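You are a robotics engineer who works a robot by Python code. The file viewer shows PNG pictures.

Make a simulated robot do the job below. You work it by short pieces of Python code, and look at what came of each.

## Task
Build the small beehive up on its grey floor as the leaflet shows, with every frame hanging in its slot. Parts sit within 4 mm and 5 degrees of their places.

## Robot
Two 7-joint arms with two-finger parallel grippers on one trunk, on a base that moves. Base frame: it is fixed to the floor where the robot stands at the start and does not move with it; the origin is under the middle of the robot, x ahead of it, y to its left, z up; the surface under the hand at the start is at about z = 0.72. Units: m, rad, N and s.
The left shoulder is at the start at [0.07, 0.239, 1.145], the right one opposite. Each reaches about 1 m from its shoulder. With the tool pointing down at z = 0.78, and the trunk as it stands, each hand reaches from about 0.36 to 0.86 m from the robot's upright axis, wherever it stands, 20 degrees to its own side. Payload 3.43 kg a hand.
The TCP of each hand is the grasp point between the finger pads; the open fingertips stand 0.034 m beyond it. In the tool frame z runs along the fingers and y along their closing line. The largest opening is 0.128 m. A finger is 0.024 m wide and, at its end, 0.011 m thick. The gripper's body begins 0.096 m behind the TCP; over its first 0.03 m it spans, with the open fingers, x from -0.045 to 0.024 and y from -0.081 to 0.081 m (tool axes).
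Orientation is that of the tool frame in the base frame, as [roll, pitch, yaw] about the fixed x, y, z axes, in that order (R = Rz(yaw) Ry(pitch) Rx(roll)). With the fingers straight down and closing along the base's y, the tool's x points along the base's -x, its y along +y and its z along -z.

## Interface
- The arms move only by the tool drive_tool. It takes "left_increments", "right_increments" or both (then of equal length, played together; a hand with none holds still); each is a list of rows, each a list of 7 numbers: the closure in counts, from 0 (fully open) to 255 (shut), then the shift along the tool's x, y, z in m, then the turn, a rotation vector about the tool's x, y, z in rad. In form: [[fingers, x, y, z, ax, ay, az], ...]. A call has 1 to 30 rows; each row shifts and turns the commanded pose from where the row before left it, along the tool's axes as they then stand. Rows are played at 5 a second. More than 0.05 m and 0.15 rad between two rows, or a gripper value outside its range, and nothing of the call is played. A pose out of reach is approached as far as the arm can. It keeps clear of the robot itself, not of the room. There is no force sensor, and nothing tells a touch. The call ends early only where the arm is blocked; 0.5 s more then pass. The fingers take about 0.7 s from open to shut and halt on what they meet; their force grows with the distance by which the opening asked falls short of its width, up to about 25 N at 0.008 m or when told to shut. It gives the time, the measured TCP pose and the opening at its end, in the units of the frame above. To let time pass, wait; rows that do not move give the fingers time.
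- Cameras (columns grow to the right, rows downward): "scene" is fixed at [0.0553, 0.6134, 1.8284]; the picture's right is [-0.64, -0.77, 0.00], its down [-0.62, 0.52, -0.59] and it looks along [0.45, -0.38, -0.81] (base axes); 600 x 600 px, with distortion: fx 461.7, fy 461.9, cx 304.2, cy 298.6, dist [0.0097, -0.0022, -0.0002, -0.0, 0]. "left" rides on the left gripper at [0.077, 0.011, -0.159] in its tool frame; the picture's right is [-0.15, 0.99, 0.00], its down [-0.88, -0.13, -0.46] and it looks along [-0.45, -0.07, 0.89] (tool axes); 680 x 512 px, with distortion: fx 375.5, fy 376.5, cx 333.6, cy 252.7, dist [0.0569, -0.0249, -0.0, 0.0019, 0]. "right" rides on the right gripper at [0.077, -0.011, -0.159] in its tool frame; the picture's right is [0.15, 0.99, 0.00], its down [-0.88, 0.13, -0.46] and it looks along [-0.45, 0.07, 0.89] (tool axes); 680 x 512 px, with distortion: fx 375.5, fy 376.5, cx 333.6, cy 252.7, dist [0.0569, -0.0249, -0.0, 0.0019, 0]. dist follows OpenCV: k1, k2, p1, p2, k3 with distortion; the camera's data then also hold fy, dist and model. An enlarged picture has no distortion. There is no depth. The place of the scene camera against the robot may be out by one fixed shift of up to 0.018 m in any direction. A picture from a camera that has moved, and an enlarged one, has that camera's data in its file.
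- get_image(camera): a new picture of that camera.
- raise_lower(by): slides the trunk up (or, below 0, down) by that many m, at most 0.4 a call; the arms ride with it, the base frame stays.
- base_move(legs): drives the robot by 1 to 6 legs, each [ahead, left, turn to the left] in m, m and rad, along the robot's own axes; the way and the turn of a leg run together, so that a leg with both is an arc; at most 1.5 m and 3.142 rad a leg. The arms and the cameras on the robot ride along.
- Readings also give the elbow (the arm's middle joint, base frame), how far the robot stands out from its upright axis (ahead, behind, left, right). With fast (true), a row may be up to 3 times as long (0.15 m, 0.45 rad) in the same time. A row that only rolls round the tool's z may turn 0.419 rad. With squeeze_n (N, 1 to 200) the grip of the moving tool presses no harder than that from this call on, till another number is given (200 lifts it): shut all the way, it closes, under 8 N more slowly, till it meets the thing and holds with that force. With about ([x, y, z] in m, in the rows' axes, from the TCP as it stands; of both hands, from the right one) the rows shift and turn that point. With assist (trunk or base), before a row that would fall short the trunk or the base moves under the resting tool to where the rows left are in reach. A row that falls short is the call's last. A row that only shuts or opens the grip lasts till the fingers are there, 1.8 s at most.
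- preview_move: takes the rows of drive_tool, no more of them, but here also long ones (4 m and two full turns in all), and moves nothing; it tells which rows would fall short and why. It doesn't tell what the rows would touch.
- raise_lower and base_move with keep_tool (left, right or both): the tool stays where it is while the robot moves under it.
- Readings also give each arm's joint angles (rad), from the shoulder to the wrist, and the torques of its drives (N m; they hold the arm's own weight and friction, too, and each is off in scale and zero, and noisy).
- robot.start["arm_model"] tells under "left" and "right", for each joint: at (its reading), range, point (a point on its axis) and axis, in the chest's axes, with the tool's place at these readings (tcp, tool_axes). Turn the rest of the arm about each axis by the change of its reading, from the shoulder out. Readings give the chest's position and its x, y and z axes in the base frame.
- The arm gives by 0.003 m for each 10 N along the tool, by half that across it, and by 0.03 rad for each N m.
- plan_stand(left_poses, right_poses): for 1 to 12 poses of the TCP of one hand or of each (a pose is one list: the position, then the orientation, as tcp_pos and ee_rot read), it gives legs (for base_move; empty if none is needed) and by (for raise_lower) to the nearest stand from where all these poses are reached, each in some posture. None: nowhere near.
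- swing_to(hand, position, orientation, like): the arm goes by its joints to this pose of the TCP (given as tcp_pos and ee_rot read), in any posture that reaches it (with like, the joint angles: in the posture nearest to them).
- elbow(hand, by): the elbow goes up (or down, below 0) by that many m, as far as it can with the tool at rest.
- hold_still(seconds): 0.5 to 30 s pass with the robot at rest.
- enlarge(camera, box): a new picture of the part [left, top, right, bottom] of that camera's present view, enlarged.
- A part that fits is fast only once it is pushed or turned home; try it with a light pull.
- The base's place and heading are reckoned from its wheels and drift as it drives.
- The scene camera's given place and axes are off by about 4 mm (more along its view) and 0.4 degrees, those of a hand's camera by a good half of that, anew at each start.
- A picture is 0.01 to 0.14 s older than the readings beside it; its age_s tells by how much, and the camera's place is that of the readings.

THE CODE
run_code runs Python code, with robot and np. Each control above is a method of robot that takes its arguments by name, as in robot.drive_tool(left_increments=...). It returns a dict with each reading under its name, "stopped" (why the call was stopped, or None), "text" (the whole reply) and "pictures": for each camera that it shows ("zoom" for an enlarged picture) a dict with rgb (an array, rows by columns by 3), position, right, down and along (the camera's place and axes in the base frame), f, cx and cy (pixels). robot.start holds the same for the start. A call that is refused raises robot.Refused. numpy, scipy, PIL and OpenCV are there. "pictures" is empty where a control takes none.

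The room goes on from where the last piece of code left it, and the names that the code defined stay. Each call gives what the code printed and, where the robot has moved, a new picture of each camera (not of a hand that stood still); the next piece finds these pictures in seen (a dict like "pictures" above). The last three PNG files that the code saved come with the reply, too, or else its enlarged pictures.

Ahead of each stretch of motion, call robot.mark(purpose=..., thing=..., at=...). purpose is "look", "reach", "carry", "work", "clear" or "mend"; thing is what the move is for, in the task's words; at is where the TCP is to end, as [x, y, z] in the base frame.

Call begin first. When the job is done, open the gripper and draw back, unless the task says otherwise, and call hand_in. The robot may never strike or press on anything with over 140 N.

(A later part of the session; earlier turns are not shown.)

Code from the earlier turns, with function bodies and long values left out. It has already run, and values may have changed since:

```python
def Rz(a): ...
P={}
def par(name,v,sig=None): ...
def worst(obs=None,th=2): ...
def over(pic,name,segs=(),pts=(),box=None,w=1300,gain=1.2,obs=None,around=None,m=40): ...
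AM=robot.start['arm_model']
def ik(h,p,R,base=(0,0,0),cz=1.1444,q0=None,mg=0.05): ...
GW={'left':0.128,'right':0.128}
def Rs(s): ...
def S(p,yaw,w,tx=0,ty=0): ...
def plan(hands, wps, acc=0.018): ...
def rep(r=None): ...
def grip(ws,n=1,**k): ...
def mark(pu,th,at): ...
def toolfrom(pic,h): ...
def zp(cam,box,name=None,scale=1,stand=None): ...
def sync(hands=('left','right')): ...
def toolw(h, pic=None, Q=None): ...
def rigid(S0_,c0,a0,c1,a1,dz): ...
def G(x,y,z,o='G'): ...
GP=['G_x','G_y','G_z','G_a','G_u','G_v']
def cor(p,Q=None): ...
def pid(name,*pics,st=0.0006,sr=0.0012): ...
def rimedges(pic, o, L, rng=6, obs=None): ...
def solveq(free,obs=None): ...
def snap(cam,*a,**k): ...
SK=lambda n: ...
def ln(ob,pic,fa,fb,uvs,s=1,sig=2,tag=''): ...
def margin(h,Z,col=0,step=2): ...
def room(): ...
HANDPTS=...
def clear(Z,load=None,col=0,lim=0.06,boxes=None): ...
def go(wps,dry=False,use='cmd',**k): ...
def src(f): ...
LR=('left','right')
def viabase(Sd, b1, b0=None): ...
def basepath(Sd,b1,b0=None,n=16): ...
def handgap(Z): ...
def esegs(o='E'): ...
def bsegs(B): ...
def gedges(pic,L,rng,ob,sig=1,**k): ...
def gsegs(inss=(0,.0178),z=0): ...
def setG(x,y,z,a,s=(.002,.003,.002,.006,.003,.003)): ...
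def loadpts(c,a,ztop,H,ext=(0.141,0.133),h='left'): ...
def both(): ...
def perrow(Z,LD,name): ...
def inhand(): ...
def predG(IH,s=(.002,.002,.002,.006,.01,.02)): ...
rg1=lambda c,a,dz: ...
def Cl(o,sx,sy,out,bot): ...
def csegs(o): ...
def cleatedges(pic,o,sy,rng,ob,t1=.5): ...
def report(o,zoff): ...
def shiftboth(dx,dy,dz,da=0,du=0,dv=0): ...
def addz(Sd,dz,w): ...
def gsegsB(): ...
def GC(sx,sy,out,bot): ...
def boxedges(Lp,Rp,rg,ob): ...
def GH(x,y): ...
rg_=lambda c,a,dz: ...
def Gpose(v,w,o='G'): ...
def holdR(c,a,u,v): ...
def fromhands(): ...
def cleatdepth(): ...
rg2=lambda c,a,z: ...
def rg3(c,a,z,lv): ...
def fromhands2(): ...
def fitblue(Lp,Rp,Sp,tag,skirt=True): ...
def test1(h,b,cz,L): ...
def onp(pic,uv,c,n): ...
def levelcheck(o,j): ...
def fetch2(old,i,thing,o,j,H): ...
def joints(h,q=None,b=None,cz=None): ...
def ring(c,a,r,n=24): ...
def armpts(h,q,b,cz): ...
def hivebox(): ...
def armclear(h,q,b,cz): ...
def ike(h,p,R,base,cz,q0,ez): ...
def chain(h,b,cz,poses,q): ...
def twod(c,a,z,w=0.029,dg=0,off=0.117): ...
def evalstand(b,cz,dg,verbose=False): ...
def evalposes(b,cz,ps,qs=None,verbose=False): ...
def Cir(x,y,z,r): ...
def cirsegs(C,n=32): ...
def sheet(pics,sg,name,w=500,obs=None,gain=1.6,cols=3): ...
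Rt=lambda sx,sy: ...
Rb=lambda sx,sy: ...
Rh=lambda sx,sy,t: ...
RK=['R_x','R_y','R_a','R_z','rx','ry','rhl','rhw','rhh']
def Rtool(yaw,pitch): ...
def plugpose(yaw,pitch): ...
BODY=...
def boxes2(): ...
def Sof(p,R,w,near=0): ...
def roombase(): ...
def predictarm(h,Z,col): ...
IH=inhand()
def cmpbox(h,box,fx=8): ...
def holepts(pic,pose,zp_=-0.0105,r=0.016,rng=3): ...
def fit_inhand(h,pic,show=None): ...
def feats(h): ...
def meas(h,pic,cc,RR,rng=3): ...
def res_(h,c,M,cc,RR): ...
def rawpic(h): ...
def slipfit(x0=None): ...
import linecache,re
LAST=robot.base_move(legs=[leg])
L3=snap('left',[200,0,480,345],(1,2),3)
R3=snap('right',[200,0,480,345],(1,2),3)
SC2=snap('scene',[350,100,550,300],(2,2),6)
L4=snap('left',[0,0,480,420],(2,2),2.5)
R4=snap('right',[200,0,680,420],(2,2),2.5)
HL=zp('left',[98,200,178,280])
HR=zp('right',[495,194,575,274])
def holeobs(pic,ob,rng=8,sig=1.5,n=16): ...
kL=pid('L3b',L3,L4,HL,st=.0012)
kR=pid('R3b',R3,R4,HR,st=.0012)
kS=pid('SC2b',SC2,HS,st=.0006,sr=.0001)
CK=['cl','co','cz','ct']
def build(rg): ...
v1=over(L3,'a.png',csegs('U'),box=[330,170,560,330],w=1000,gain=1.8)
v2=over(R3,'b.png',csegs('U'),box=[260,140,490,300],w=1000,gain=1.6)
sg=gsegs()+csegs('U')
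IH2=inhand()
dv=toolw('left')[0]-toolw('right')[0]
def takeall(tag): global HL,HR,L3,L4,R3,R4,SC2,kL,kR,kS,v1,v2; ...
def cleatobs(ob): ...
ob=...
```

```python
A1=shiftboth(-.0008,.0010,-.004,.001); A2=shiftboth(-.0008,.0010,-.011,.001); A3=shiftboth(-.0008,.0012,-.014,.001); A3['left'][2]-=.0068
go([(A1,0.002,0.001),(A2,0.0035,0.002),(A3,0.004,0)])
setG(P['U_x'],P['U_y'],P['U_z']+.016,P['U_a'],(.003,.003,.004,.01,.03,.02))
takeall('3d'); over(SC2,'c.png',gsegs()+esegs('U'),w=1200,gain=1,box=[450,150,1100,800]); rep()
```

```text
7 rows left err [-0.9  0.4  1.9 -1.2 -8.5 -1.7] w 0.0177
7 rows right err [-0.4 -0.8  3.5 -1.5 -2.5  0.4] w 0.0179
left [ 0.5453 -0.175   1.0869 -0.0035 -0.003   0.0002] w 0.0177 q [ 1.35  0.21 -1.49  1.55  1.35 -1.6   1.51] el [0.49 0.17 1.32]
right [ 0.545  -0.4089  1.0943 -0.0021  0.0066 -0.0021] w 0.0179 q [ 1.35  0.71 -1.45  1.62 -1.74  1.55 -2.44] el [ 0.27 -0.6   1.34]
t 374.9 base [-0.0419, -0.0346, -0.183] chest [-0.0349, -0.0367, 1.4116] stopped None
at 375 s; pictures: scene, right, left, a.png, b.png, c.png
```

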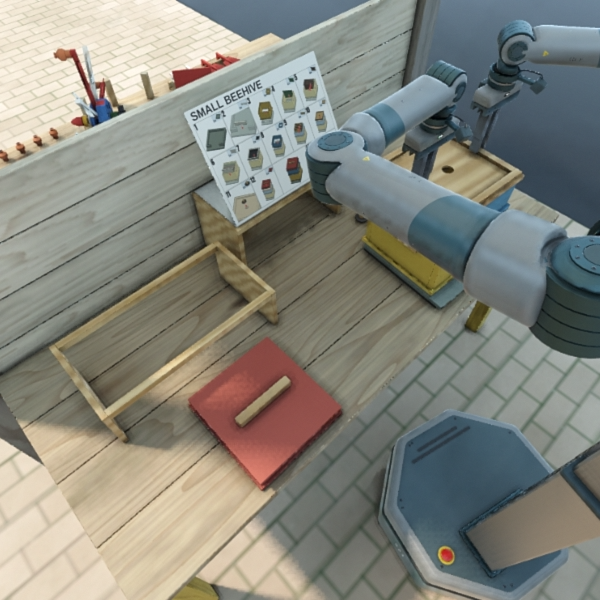

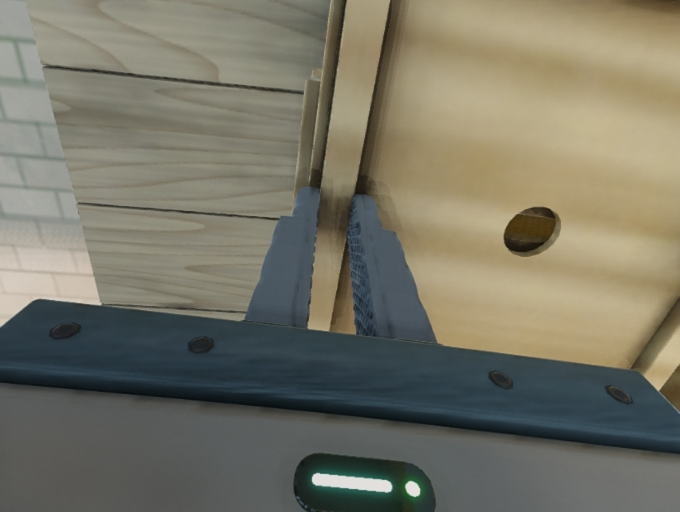

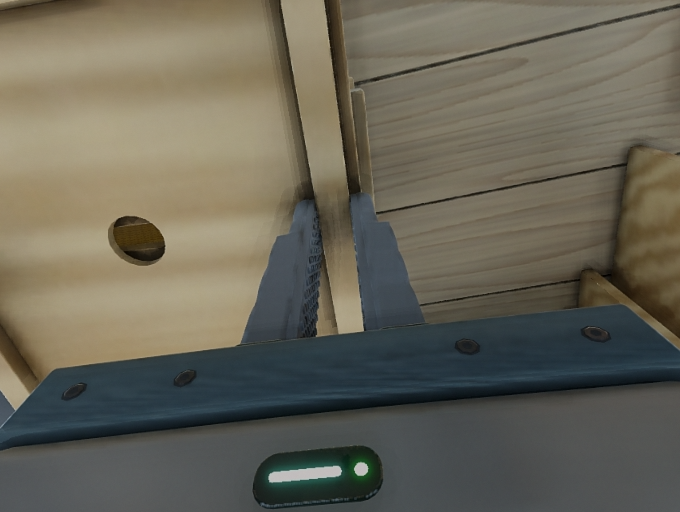

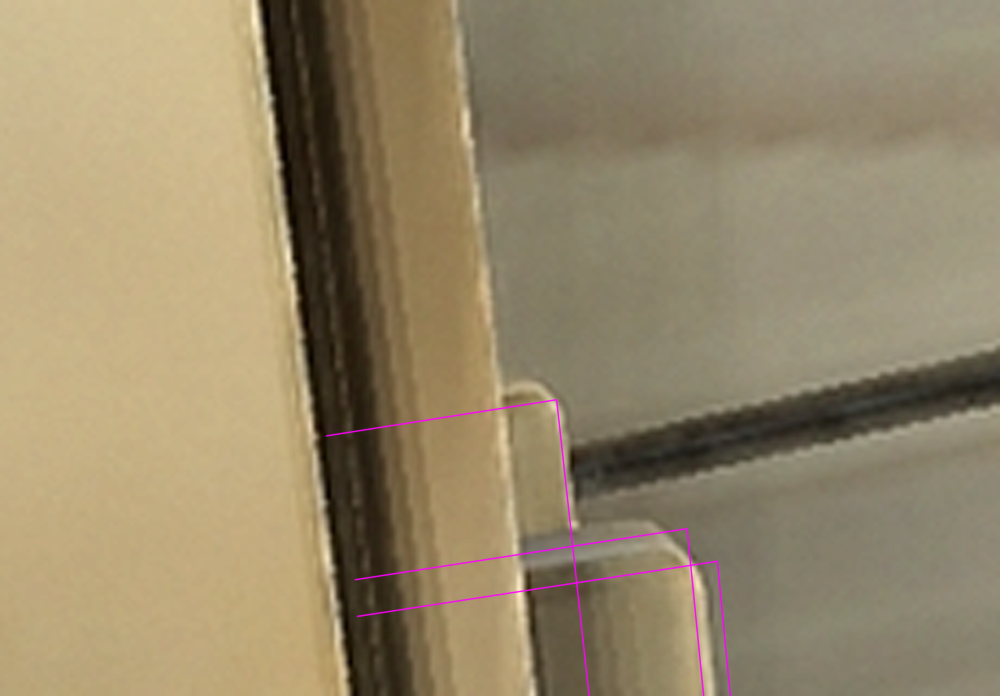

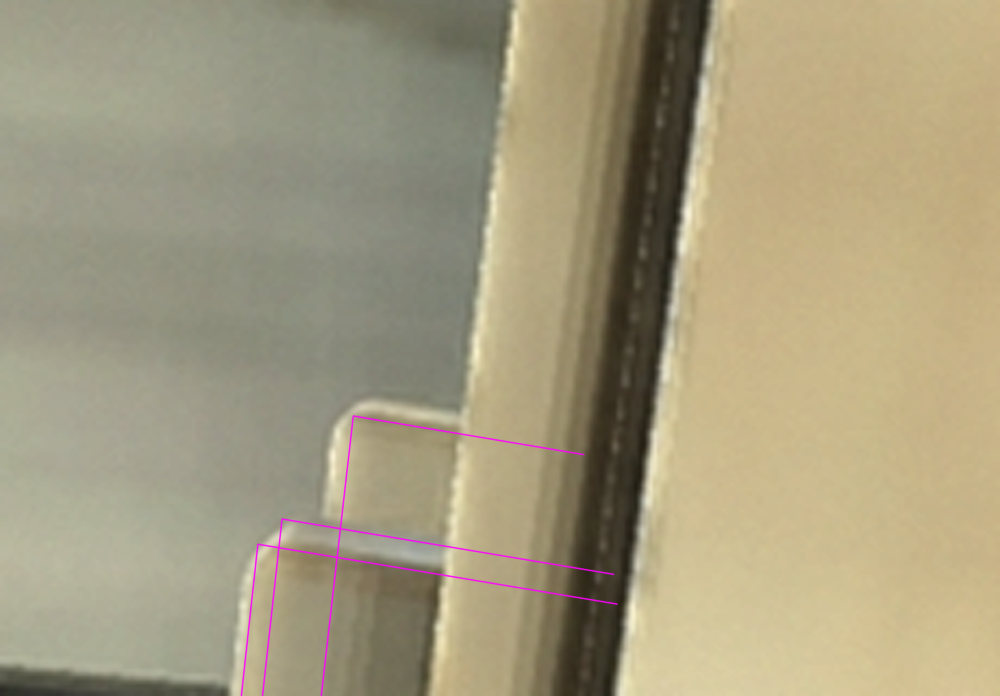

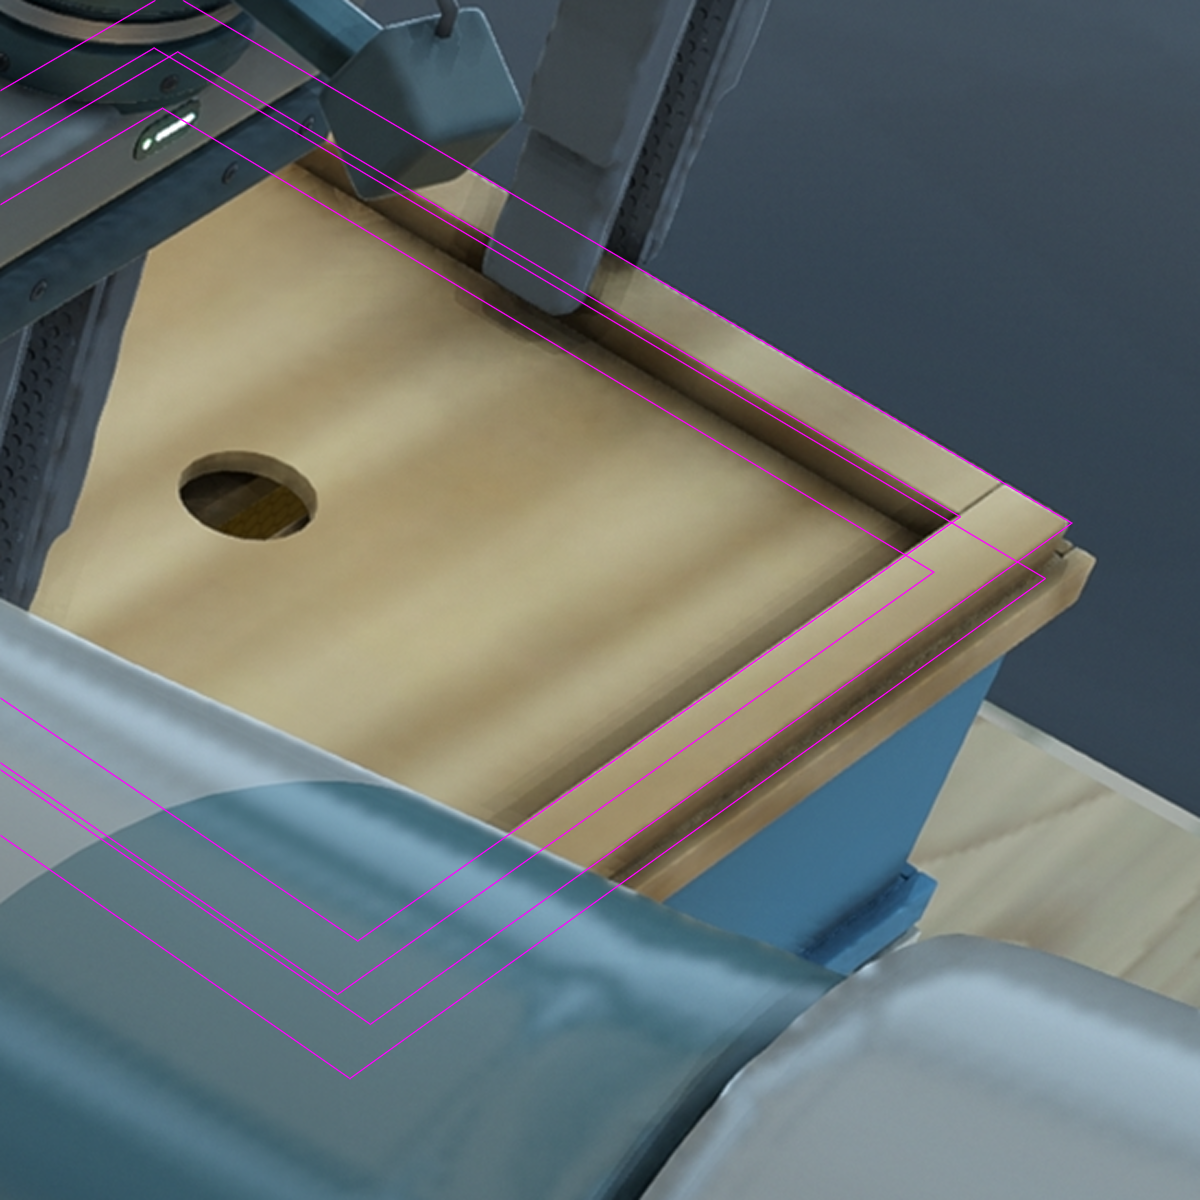

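```python
def cleatobs(ob):
    def L_(v,fa,fb,pts,sig,tag): ob.append((v,'l',(lambda Q:[fa(Q),fb(Q)]),np.array(pts,float),sig,tag))
    L_(v1,Cl('U',-1,1,0,1),Cl('U',-1,1,1,1),[(560,531),(625,520)],5,'Uend'); L_(v1,Cl('U',-1,1,1,0),Cl('U',1,1,1,0),[(708,610),(717,690)],4,'Uout')
    L_(v2,Cl('U',-1,-1,0,1),Cl('U',-1,-1,1,1),[(315,519),(440,540)],5,'Uend'); L_(v2,Cl('U',-1,-1,1,0),Cl('U',1,-1,1,0),[(242,590),(230,690)],4,'Uout')
    L_(v1,Cl('Z',-1,1,0,1),Cl('Z',-1,1,1,1),[(515,381)],6,'Zend'); L_(v2,Cl('Z',-1,-1,0,1),Cl('Z',-1,-1,1,1),[(430,408)],6,'Zend')
    L_(v1,Cl('Z',-1,1,1,0),Cl('Z',1,1,1,0),[(577,500)],5,'Zout'); L_(v2,Cl('Z',-1,-1,1,0),Cl('Z',1,-1,1,0),[(324,490)],5,'Zout')
for k,s_ in zip(SK('sG'),(.001,.001,.002)): par(k,P[k],s_)
for rg in(7,4):
    ob=build(rg); cleatobs(ob)
    solveq(GP+SK('sG')+kL+kR+kS+CK+['hr','hd'],ob)
worst(ob); report('U',0.016); print([float(round(P[k]*1000,1)) for k in kL+kR+kS])
for h,sg_,pic in(('left',1,L3),('right',-1,R3)):
    c=cor(pic); p,R=toolfrom(c,h); g=R.T@(G(0,sg_*(P['hy']-.009),0)(P)-p); print(h,(g*1000).round(1))
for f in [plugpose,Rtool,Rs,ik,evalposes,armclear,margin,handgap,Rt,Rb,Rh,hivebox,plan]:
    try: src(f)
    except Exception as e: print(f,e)
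print(RK,{k:round(float(P[k]),4) for k in RK})
```

```text
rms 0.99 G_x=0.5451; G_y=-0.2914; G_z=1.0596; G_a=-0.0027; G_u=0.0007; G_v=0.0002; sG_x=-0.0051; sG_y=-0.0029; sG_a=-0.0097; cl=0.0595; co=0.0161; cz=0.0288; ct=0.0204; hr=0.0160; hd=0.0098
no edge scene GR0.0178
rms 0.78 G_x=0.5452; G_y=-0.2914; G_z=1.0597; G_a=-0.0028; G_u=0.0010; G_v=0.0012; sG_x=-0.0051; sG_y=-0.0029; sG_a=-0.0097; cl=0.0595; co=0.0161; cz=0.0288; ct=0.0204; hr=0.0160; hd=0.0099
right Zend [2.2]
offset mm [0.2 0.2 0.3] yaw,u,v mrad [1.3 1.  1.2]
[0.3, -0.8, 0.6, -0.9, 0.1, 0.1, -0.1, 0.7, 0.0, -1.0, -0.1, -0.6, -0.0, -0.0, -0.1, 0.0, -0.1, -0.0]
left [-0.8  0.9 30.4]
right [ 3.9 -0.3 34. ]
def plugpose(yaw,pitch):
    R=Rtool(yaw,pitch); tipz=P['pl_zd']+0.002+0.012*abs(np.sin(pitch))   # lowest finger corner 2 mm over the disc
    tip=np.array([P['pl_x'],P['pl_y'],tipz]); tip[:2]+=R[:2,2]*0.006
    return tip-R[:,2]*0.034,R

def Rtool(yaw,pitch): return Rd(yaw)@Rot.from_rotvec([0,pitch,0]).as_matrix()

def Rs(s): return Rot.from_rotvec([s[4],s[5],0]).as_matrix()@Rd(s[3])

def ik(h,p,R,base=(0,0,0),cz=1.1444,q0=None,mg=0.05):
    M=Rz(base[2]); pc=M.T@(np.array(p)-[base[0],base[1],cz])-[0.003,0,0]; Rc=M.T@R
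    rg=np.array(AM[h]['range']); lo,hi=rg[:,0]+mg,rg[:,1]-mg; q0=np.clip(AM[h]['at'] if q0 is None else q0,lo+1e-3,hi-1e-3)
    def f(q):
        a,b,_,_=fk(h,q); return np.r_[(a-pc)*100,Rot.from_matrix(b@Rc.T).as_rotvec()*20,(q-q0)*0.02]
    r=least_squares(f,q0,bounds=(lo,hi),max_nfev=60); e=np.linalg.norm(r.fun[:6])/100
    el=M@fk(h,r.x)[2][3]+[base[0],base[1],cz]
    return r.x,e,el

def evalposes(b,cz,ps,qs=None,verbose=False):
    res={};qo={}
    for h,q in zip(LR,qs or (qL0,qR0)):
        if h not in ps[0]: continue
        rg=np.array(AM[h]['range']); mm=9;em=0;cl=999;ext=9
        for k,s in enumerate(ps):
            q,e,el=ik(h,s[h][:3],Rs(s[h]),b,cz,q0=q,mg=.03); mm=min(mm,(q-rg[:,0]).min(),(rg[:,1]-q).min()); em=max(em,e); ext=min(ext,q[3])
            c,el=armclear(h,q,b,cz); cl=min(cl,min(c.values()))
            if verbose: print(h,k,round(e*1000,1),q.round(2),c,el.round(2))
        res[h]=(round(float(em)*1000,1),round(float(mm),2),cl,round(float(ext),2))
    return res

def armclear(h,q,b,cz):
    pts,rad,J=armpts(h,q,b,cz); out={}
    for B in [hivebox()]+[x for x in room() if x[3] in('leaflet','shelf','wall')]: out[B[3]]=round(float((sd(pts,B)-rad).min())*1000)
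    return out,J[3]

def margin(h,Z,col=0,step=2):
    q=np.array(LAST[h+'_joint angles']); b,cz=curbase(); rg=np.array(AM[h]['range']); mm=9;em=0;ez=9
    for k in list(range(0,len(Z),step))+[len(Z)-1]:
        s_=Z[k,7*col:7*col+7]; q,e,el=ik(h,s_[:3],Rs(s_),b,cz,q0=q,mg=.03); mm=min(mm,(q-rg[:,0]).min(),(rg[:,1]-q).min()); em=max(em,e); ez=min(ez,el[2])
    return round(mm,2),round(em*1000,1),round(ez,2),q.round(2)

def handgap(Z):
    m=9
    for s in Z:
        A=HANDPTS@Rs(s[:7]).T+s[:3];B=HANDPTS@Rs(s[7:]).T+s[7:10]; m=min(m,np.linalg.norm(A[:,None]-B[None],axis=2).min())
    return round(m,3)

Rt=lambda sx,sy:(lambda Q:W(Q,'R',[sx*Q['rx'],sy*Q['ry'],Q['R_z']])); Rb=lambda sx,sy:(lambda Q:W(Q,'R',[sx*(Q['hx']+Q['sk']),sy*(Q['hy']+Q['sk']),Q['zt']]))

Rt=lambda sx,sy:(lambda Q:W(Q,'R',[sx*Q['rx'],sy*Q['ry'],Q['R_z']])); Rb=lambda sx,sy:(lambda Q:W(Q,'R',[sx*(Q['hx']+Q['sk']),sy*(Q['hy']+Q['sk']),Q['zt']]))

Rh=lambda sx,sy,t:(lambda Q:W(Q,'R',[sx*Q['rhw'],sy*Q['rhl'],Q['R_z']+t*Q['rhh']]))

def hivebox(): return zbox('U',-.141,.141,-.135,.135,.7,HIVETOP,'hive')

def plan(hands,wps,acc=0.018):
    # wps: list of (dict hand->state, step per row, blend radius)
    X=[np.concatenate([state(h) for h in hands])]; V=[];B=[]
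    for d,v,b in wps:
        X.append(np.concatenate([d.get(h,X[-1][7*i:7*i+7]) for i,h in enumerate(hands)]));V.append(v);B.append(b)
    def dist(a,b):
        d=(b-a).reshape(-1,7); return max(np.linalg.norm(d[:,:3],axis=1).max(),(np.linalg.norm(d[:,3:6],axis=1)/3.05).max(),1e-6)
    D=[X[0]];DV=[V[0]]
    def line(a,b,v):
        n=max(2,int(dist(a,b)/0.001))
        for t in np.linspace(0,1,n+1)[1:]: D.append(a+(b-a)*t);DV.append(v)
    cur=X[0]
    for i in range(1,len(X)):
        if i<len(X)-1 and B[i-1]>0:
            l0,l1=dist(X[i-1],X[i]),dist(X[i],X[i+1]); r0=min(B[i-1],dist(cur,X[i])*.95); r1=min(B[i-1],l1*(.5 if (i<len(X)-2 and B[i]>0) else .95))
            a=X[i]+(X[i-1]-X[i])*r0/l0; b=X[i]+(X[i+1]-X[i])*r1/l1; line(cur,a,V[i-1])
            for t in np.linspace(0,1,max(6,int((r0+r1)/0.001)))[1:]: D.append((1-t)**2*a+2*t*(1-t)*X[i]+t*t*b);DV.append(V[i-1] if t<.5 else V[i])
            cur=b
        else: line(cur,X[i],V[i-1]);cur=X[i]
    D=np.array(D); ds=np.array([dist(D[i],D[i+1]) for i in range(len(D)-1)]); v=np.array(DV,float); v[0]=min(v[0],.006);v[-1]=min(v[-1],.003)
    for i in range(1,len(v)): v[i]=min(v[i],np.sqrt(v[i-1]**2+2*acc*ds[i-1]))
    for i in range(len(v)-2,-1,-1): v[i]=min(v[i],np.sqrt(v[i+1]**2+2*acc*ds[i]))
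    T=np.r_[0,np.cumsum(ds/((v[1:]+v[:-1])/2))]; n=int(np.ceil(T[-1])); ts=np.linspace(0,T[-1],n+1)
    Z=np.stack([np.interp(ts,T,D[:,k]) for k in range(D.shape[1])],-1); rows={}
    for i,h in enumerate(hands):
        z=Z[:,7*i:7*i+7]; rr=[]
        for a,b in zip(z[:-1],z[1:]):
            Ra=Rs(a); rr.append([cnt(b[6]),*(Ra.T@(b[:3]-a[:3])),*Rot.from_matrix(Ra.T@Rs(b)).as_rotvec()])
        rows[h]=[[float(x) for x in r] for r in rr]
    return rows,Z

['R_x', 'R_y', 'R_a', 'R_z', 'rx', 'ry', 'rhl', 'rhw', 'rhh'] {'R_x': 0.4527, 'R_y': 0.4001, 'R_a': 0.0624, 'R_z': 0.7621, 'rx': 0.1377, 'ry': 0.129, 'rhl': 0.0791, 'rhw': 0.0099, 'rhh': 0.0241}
at 375 s; pictures: none, as the robot has not moved
```

```python
for k in 'xyza': par('C_'+k,P['G_'+k],0.0005 if k!='a' else .002)
HIVETOP=1.0597
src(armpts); print(np.array(AM['left']['range']).round(2).tolist()); print(np.array(AM['right']['range']).round(2).tolist())
print(HANDPTS.min(0),HANDPTS.max(0),BODY.min(0),BODY.max(0))
for B in room(): print(B[3],np.round(B[0],3),np.round(B[2],3))
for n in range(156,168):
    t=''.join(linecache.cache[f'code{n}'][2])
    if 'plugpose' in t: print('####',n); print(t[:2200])
```

```text
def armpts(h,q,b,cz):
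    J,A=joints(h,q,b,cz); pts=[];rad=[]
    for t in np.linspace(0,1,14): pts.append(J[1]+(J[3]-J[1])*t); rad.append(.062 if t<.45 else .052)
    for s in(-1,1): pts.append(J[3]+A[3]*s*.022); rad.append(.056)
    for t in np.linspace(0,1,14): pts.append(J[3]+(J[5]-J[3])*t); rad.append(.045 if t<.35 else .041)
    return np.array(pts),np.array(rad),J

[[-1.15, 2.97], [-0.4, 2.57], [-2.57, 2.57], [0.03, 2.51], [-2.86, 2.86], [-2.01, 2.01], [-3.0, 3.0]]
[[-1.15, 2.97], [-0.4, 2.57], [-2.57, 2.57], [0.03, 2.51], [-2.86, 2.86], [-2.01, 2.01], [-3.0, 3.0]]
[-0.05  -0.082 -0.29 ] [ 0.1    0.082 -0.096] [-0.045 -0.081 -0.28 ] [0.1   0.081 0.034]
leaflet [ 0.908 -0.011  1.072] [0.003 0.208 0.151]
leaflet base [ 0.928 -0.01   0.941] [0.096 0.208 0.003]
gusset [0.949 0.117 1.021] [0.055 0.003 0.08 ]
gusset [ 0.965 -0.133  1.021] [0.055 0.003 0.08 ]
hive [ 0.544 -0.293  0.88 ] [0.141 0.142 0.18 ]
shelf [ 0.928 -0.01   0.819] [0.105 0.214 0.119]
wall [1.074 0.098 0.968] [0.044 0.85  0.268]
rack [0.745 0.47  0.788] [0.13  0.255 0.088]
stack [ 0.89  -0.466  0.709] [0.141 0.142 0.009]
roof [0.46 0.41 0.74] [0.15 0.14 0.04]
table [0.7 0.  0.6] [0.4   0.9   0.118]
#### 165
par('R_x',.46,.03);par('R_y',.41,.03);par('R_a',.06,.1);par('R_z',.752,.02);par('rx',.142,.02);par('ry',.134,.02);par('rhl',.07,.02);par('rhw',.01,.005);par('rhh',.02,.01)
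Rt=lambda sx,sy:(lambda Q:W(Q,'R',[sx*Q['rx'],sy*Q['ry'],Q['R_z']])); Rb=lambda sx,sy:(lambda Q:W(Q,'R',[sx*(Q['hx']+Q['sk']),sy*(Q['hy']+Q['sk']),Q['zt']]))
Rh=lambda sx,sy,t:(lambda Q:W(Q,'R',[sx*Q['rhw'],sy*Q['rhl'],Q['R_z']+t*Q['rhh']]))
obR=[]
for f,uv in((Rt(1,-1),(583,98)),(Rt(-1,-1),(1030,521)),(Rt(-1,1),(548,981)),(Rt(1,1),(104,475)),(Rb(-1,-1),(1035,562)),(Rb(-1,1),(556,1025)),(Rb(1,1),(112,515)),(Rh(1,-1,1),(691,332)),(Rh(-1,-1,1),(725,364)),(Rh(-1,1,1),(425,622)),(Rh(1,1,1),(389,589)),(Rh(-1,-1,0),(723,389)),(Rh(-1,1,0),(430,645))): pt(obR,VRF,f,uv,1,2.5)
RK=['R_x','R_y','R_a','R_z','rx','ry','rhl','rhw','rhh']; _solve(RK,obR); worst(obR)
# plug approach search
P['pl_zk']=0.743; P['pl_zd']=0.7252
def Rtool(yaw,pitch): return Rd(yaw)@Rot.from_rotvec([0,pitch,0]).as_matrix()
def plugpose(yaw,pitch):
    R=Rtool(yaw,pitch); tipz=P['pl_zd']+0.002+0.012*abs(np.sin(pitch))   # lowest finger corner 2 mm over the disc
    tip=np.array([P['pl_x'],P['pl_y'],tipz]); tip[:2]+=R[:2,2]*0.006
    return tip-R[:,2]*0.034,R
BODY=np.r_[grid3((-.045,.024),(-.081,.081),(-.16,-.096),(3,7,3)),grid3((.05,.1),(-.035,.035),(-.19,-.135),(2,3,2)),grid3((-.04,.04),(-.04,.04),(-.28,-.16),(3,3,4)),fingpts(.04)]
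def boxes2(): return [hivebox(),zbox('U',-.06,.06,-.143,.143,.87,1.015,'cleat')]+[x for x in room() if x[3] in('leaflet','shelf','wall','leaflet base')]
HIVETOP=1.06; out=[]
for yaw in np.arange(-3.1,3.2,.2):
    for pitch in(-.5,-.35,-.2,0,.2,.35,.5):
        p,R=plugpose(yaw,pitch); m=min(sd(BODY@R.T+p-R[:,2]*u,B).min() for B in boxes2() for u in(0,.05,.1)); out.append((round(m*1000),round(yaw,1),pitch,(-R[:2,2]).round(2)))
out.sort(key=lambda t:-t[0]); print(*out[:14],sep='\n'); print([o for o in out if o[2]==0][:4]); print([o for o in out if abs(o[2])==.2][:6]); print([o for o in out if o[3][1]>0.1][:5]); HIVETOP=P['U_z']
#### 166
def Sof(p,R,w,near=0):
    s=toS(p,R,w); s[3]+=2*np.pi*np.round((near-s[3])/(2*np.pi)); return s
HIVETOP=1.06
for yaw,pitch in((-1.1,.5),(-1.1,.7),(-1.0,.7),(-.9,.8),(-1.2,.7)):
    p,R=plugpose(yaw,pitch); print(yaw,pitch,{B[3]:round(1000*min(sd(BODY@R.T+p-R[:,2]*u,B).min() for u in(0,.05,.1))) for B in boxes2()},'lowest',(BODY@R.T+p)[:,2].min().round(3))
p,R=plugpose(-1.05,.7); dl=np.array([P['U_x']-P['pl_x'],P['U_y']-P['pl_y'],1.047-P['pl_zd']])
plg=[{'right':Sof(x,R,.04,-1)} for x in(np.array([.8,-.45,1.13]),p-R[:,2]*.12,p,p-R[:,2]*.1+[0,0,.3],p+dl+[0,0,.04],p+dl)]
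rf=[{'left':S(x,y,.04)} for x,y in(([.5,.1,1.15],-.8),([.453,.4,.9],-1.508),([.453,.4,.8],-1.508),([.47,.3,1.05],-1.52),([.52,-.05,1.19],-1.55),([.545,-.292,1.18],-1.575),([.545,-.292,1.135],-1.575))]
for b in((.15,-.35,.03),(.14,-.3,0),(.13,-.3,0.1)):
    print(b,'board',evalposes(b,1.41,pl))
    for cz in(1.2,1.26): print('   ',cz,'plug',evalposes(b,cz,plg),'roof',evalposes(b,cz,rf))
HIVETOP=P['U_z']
at 375 s; pictures: none, as the robot has not moved
```

```python
import time,itertools
p,R=plugpose(-1.05,.7); dl=np.array([P['C_x']-P['pl_x'],P['C_y']-P['pl_y'],P['C_z']-.01+.004-P['pl_zd']]); print(p,dl,(-R[:,2]).round(2))
def plgseq(yaw,pitch,yp):
    p,R=plugpose(yaw,pitch); ax=np.array([P['pl_x'],P['pl_y'],0]); M=Rz(yp-yaw); pp=M@(p-ax)+ax+dl; Rp=M@R
    return [{'right':Sof(x,r,.04,-1)} for x,r in((p-R[:,2]*.15+[0,0,.05],R),(p,R),(p+[0,-.02,.2],R),(p+[-.02,-.03,.385],R),(pp+[0,0,.04],Rp),(pp,Rp))]
rf=[{'left':S(x,y,.04)} for x,y in(([.453,.4,.9],-1.508),([.453,.4,.8],-1.508),([.47,.3,1.05],-1.52),([.52,-.05,1.19],-1.55),([.545,-.292,1.18],-1.575),([.545,-.292,1.135],-1.575))]
qRn=np.array(LAST['right_joint angles']); qLn=np.array(LAST['left_joint angles'])
t0=time.time()
for b in((.15,-.35,.03),(.15,-.3,0),(.15,-.25,-.1),(.15,-.2,-.2),(.12,-.2,-.2),(.1,-.3,0),(.17,-.15,-.3),(.18,-.25,-.15)):
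    for cz in(1.2,1.27):
        print(b,cz,'plug',evalposes(b,cz,plgseq(-1.05,.7,-1.05),qs=(qLn,qRn))['right'],evalposes(b,cz,plgseq(-1.05,.7,-1.5),qs=(qLn,qRn))['right'],'roof',evalposes(b,cz,rf,qs=(qLn,qRn))['left'])
print(time.time()-t0)
```

```text
[ 0.7898 -0.2749  0.7609] [-0.2356 -0.0322  0.3285] [ 0.32 -0.56  0.76]
(0.15, -0.35, 0.03) 1.2 plug (0.0, 0.39, 58, 0.93) (0.0, 0.15, 58, 0.93) roof (0.0, 0.14, 161, 1.59)
(0.15, -0.35, 0.03) 1.27 plug (0.0, 0.37, 38, 0.7) (0.0, 0.13, 38, 0.7) roof (0.0, 0.12, 205, 1.49)
(0.15, -0.3, 0) 1.2 plug (0.0, 0.36, 49, 0.96) (0.0, 0.13, 49, 0.96) roof (0.0, 0.2, 174, 1.76)
(0.15, -0.3, 0) 1.27 plug (0.0, 0.35, 30, 0.73) (0.0, 0.11, 30, 0.73) roof (0.0, 0.09, 217, 1.66)
(0.15, -0.25, -0.1) 1.2 plug (0.0, 0.29, 27, 0.84) (0.0, 0.18, 27, 0.84) roof (0.0, 0.15, 181, 1.92)
(0.15, -0.25, -0.1) 1.27 plug (0.0, 0.36, 2, 0.57) (0.0, 0.16, 2, 0.57) roof (0.6, 0.03, 214, 1.83)
(0.15, -0.2, -0.2) 1.2 plug (0.0, 0.21, -3, 0.59) (0.0, 0.21, -3, 0.59) roof (0.0, 0.11, 193, 2.01)
(0.15, -0.2, -0.2) 1.27 plug (2.2, 0.14, -53, 0.17) (2.2, 0.14, -53, 0.17) roof (9.5, 0.03, 221, 1.97)
(0.12, -0.2, -0.2) 1.2 plug (8.8, 0.14, -61, 0.17) (8.8, 0.14, -61, 0.17) roof (0.0, 0.18, 201, 1.95)
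(0.12, -0.2, -0.2) 1.27 plug (19.8, 0.14, -52, 0.17) (19.8, 0.14, -52, 0.17) roof (0.0, 0.07, 240, 1.92)
(0.1, -0.3, 0) 1.2 plug (0.0, 0.27, 7, 0.53) (0.0, 0.27, 7, 0.53) roof (0.0, 0.16, 191, 1.67)
(0.1, -0.3, 0) 1.27 plug (9.5, 0.14, -28, 0.17) (9.5, 0.14, -28, 0.17) roof (0.0, 0.22, 228, 1.57)
(0.17, -0.15, -0.3) 1.2 plug (0.0, 0.15, -19, 0.45) (0.0, 0.15, -19, 0.45) roof (93.9, 0.03, 213, 2.22)
(0.17, -0.15, -0.3) 1.27 plug (4.3, 0.14, -61, 0.17) (4.3, 0.14, -61, 0.17) roof (98.3, 0.03, 255, 2.12)
(0.18, -0.25, -0.15) 1.2 plug (0.0, 0.34, 39, 0.97) (0.0, 0.13, 39, 0.97) roof (0.0, 0.05, 163, 1.96)
(0.18, -0.25, -0.15) 1.27 plug (0.0, 0.34, 19, 0.74) (0.0, 0.11, 19, 0.74) roof (26.2, 0.03, 194, 1.87)
67.95423865318298
at 375 s; pictures: none, as the robot has not moved
```

```python
b1=np.array([.15,-.35,.03]); CZ1=1.205
evalposes(tuple(b1),CZ1,rf,qs=(qLn,qRn),verbose=True); evalposes(tuple(b1),CZ1,plgseq(-1.05,.7,-1.05),qs=(qLn,qRn),verbose=True)
p,R=plugpose(-1.05,.7)
fin={'right':Sof(p-R[:,2]*.16+[0,0,.06],R,.045,-1),'left':S([P['R_x'],P['R_y'],.925],P['R_a']-np.pi/2,.05)}
rb,cz=roombase(); rb=np.array(rb)
pre=viabase(fin,b1,rb)
for h in LR: pre[h][2]+=cz-CZ1
print(fin,pre)
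GWs=dict(GW); GW.update(left=.03,right=.03)
up=addz(both(),0.04,.032)
w=[(up,0.02,0.02),(pre,0.047,0)]
rows,Z=go(w,dry=True); GW.update(GWs)
clear(Z,None,0,.1); clear(Z,None,1,.1); print(handgap(Z)); print(predictarm('left',Z,0),predictarm('right',Z,1))
Zb=basepath(pre,b1,rb); clear(Zb,None,0,.15); clear(Zb,None,1,.15)
```

```text
left 0 0.0 [ 1.38  1.79 -1.63  1.66  1.59 -1.33 -1.67] {'hive': 185, 'leaflet': 420, 'shelf': 416, 'wall': 520} [0.14 0.31 1.22]
left 1 0.0 [ 1.28  1.7  -1.81  1.58  1.61 -1.04 -1.68] {'hive': 185, 'leaflet': 388, 'shelf': 383, 'wall': 520} [0.17 0.32 1.21]
left 2 0.0 [ 1.49  1.78 -1.29  1.95  1.66 -1.76 -1.38] {'hive': 185, 'leaflet': 442, 'shelf': 458, 'wall': 511} [0.14 0.31 1.22]
left 3 0.0 [ 1.99  1.04 -1.33  2.29  2.15 -1.86 -0.22] {'hive': 185, 'leaflet': 456, 'shelf': 469, 'wall': 511} [0.42 0.25 1.31]
left 4 0.0 [ 2.    0.41 -1.41  2.13  2.08 -1.63  0.16] {'hive': 170, 'leaflet': 363, 'shelf': 429, 'wall': 411} [0.57 0.04 1.38]
left 5 0.0 [ 1.93  0.41 -1.46  2.19  1.99 -1.58  0.2 ] {'hive': 164, 'leaflet': 342, 'shelf': 402, 'wall': 396} [0.58 0.04 1.35]
right 0 0.0 [ 1.29  0.31 -1.26  1.01 -1.22  1.5  -1.42] {'hive': 144, 'leaflet': 231, 'shelf': 273, 'wall': 108} [ 0.63 -0.68  1.1 ]
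right 1 0.0 [ 1.08  0.16 -1.34  0.92 -1.33  1.28 -1.49] {'hive': 56, 'leaflet': 142, 'shelf': 138, 'wall': 151} [ 0.61 -0.61  1.01]
right 2 0.0 [ 1.3   0.3  -1.26  1.24 -1.24  1.43 -1.19] {'hive': 107, 'leaflet': 182, 'shelf': 244, 'wall': 152} [ 0.63 -0.67  1.11]
right 3 0.0 [ 1.54  0.32 -1.17  1.31 -1.09  1.58 -0.98] {'hive': 183, 'leaflet': 253, 'shelf': 400, 'wall': 191} [ 0.64 -0.68  1.21]
right 4 0.0 [ 1.47  0.49 -1.14  2.1  -1.15  1.31 -0.43] {'hive': 195, 'leaflet': 389, 'shelf': 433, 'wall': 395} [ 0.62 -0.75  1.18]
right 5 0.0 [ 1.41  0.51 -1.18  2.13 -1.22  1.28 -0.45] {'hive': 161, 'leaflet': 371, 'shelf': 402, 'wall': 390} [ 0.62 -0.76  1.16]
{'right': array([ 0.841 , -0.3643,  0.9433, -1.05  ,  0.6072,  0.3483,  0.045 ]), 'left': array([ 0.4527,  0.4001,  0.925 , -1.5084,  0.    ,  0.    ,  0.05  ])} {'right': array([ 0.6238, -0.2041,  1.1499, -1.2727,  0.6072,  0.3483,  0.045 ]), 'left': array([ 0.4139,  0.6272,  1.1316, -1.7311,  0.    ,  0.    ,  0.05  ])}
21 rows; every row is in reach
21 rows; clearance: fingers-hive -7@0
21 rows; clearance: fingers-hive 0@0
0.071
({'hive': 222, 'leaflet': 404, 'shelf': 438, 'wall': 466}, array([0.08, 0.61, 1.43]), np.float64(0.0), array([ 1.33,  1.81, -1.52,  1.67,  1.61, -1.38, -1.67])) ({'hive': 198, 'leaflet': 299, 'shelf': 388, 'wall': 326}, array([ 0.37, -0.42,  1.33]), np.float64(0.0), array([ 1.36,  0.21, -1.29,  0.79, -1.19,  1.7 , -1.46]))
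15 rows; clearance: hand-hive 129@0, fingers-hive 52@0, fingers-leaflet 131@14, hand-wall 79@15
15 rows; clearance:
at 375 s; pictures: scene
```

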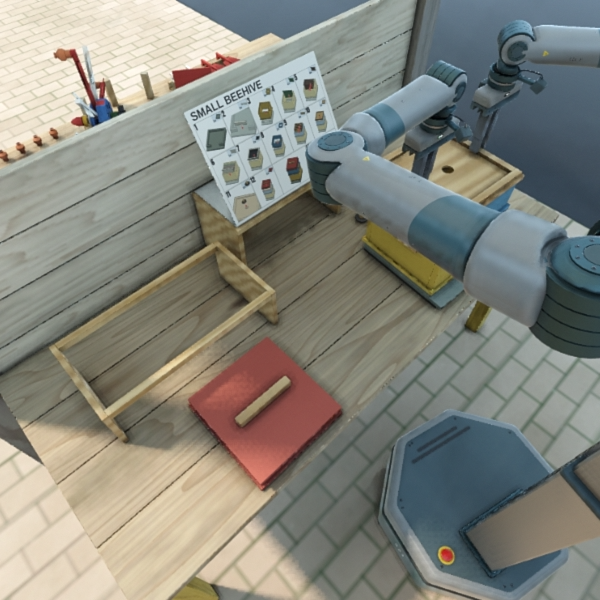

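```python
def rigid2(Sd,b0,b1):
    o=rigid(Sd,b0[:2],b0[2],b1[:2],b1[2],0)
    for h in o: o[h][4:6]=(Rz(b1[2]-b0[2])@np.r_[Sd[h][4:6],0])[:2]
    return o
pre=rigid2(fin,b1,rb)
for h in LR: pre[h][2]+=cz-CZ1
mark('clear','crown board',pre['right'])
grip({'left':.03,'right':.03}); sync()
up=addz(both(),0.04,.032); up['left'][2]+=.006
w=[(up,0.02,0.02),(pre,0.047,0)]
rows,Z=go(w,dry=True); print(handgap(Z)); clear(Z[3:],None,0,.1); clear(Z[3:],None,1,.1)
assert handgap(Z)>.06 and min(LAST[h+'_grip_width'] for h in LR)>.027
go(w); rep()
```

```text
{'left': 0.0299, 'right': 0.0298}
22 rows; every row is in reach
0.071
19 rows; clearance: fingers-hive 38@0
19 rows; clearance: fingers-hive 36@0
22 rows left err [-0.8 -0.9 -1.9 -2.2  2.7  3.2] w 0.0498
22 rows right err [ 0.  -1.7 -0.1  1.4  2.2  0.6] w 0.0447
left [ 0.413   0.6263  1.1297 -1.7333  0.0027  0.0032] w 0.0498 q [ 1.3   1.82 -1.51  1.7   1.61 -1.37 -1.66] el [0.08 0.62 1.43]
right [ 0.6239 -0.2058  1.1498 -1.2713  0.6713  0.2063] w 0.0447 q [ 1.3   0.35 -1.23  1.07 -1.22  1.52 -1.38] el [ 0.36 -0.47  1.31]
t 381.4 base [-0.0419, -0.0346, -0.183] chest [-0.0349, -0.0335, 1.4119] stopped None
at 381 s; pictures: scene, right, left
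```

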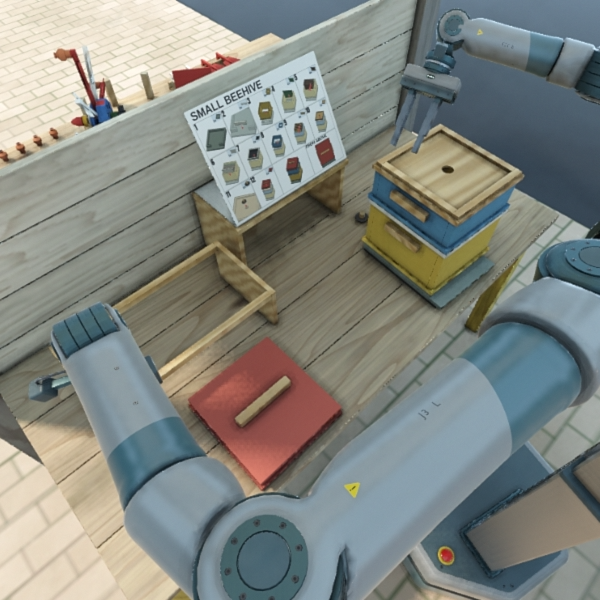

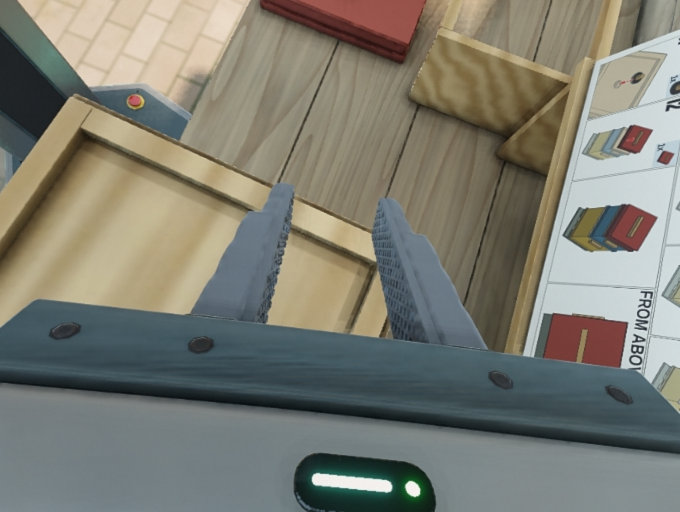

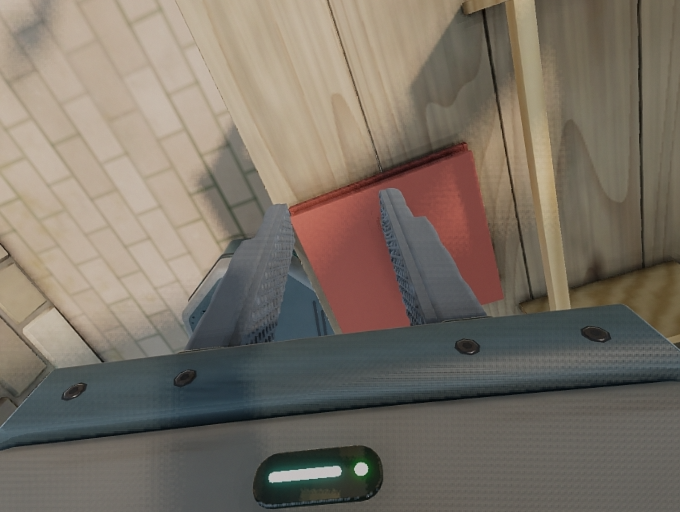

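```python
SC5=snap('scene',[350,110,530,310],(2,2),6); SR5=snap('scene',[180,325,350,500],(2,2),6); HS5=zp('scene',[430,153,466,187])
setG(P['C_x'],P['C_y'],P['C_z'],P['C_a'],(.002,.002,.002,.01,.01,.01))
for rg in(5,3):
    ob=[]; gedges(SC5,[('F',.0178,0,.05,.95),('F',0,0,.05,.95),('R',.0178,0,.05,.95),('R',0,0,.05,.95),('B',.0178,0,.05,.95),('B',0,0,.05,.95),('L',.0178,0,.05,.7),('L',0,0,.05,.7)],rg,ob,1); holeobs(HS5,ob,10,4)
    solveq(GP+['hr','hd'],ob)
worst(ob); report('U',.016)
over(SC5,'a.png',gsegs(),w=1200,gain=1.1,obs=ob)
def rsegs():
    C=[(-1,-1),(1,-1),(1,1),(-1,1)]; o=[]
    for F in(Rt,Rb,lambda a,b:Rh(a,b,1),lambda a,b:Rh(a,b,0)): o+=[(F(*C[i])(P),F(*C[(i+1)%4])(P)) for i in range(4)]
    return o
over(SR5,'b.png',rsegs(),w=1100,gain=1); RV=snap('right',[240,0,480,120],(2,1),4); over(RV,'c.png',rsegs(),w=1000,gain=1.4);
```

```text
rms 0.15 G_x=0.5451; G_y=-0.2910; G_z=1.0599; G_a=-0.0029; G_u=-0.0001; G_v=0.0000; hr=0.0160; hd=0.0100
rms 0.15 G_x=0.5451; G_y=-0.2910; G_z=1.0598; G_a=-0.0028; G_u=-0.0001; G_v=0.0000; hr=0.0160; hd=0.0100
offset mm [0.1 0.7 0.5] yaw,u,v mrad [ 1.2 -0.1  0. ]
at 381 s; pictures: a.png, b.png, c.png
```

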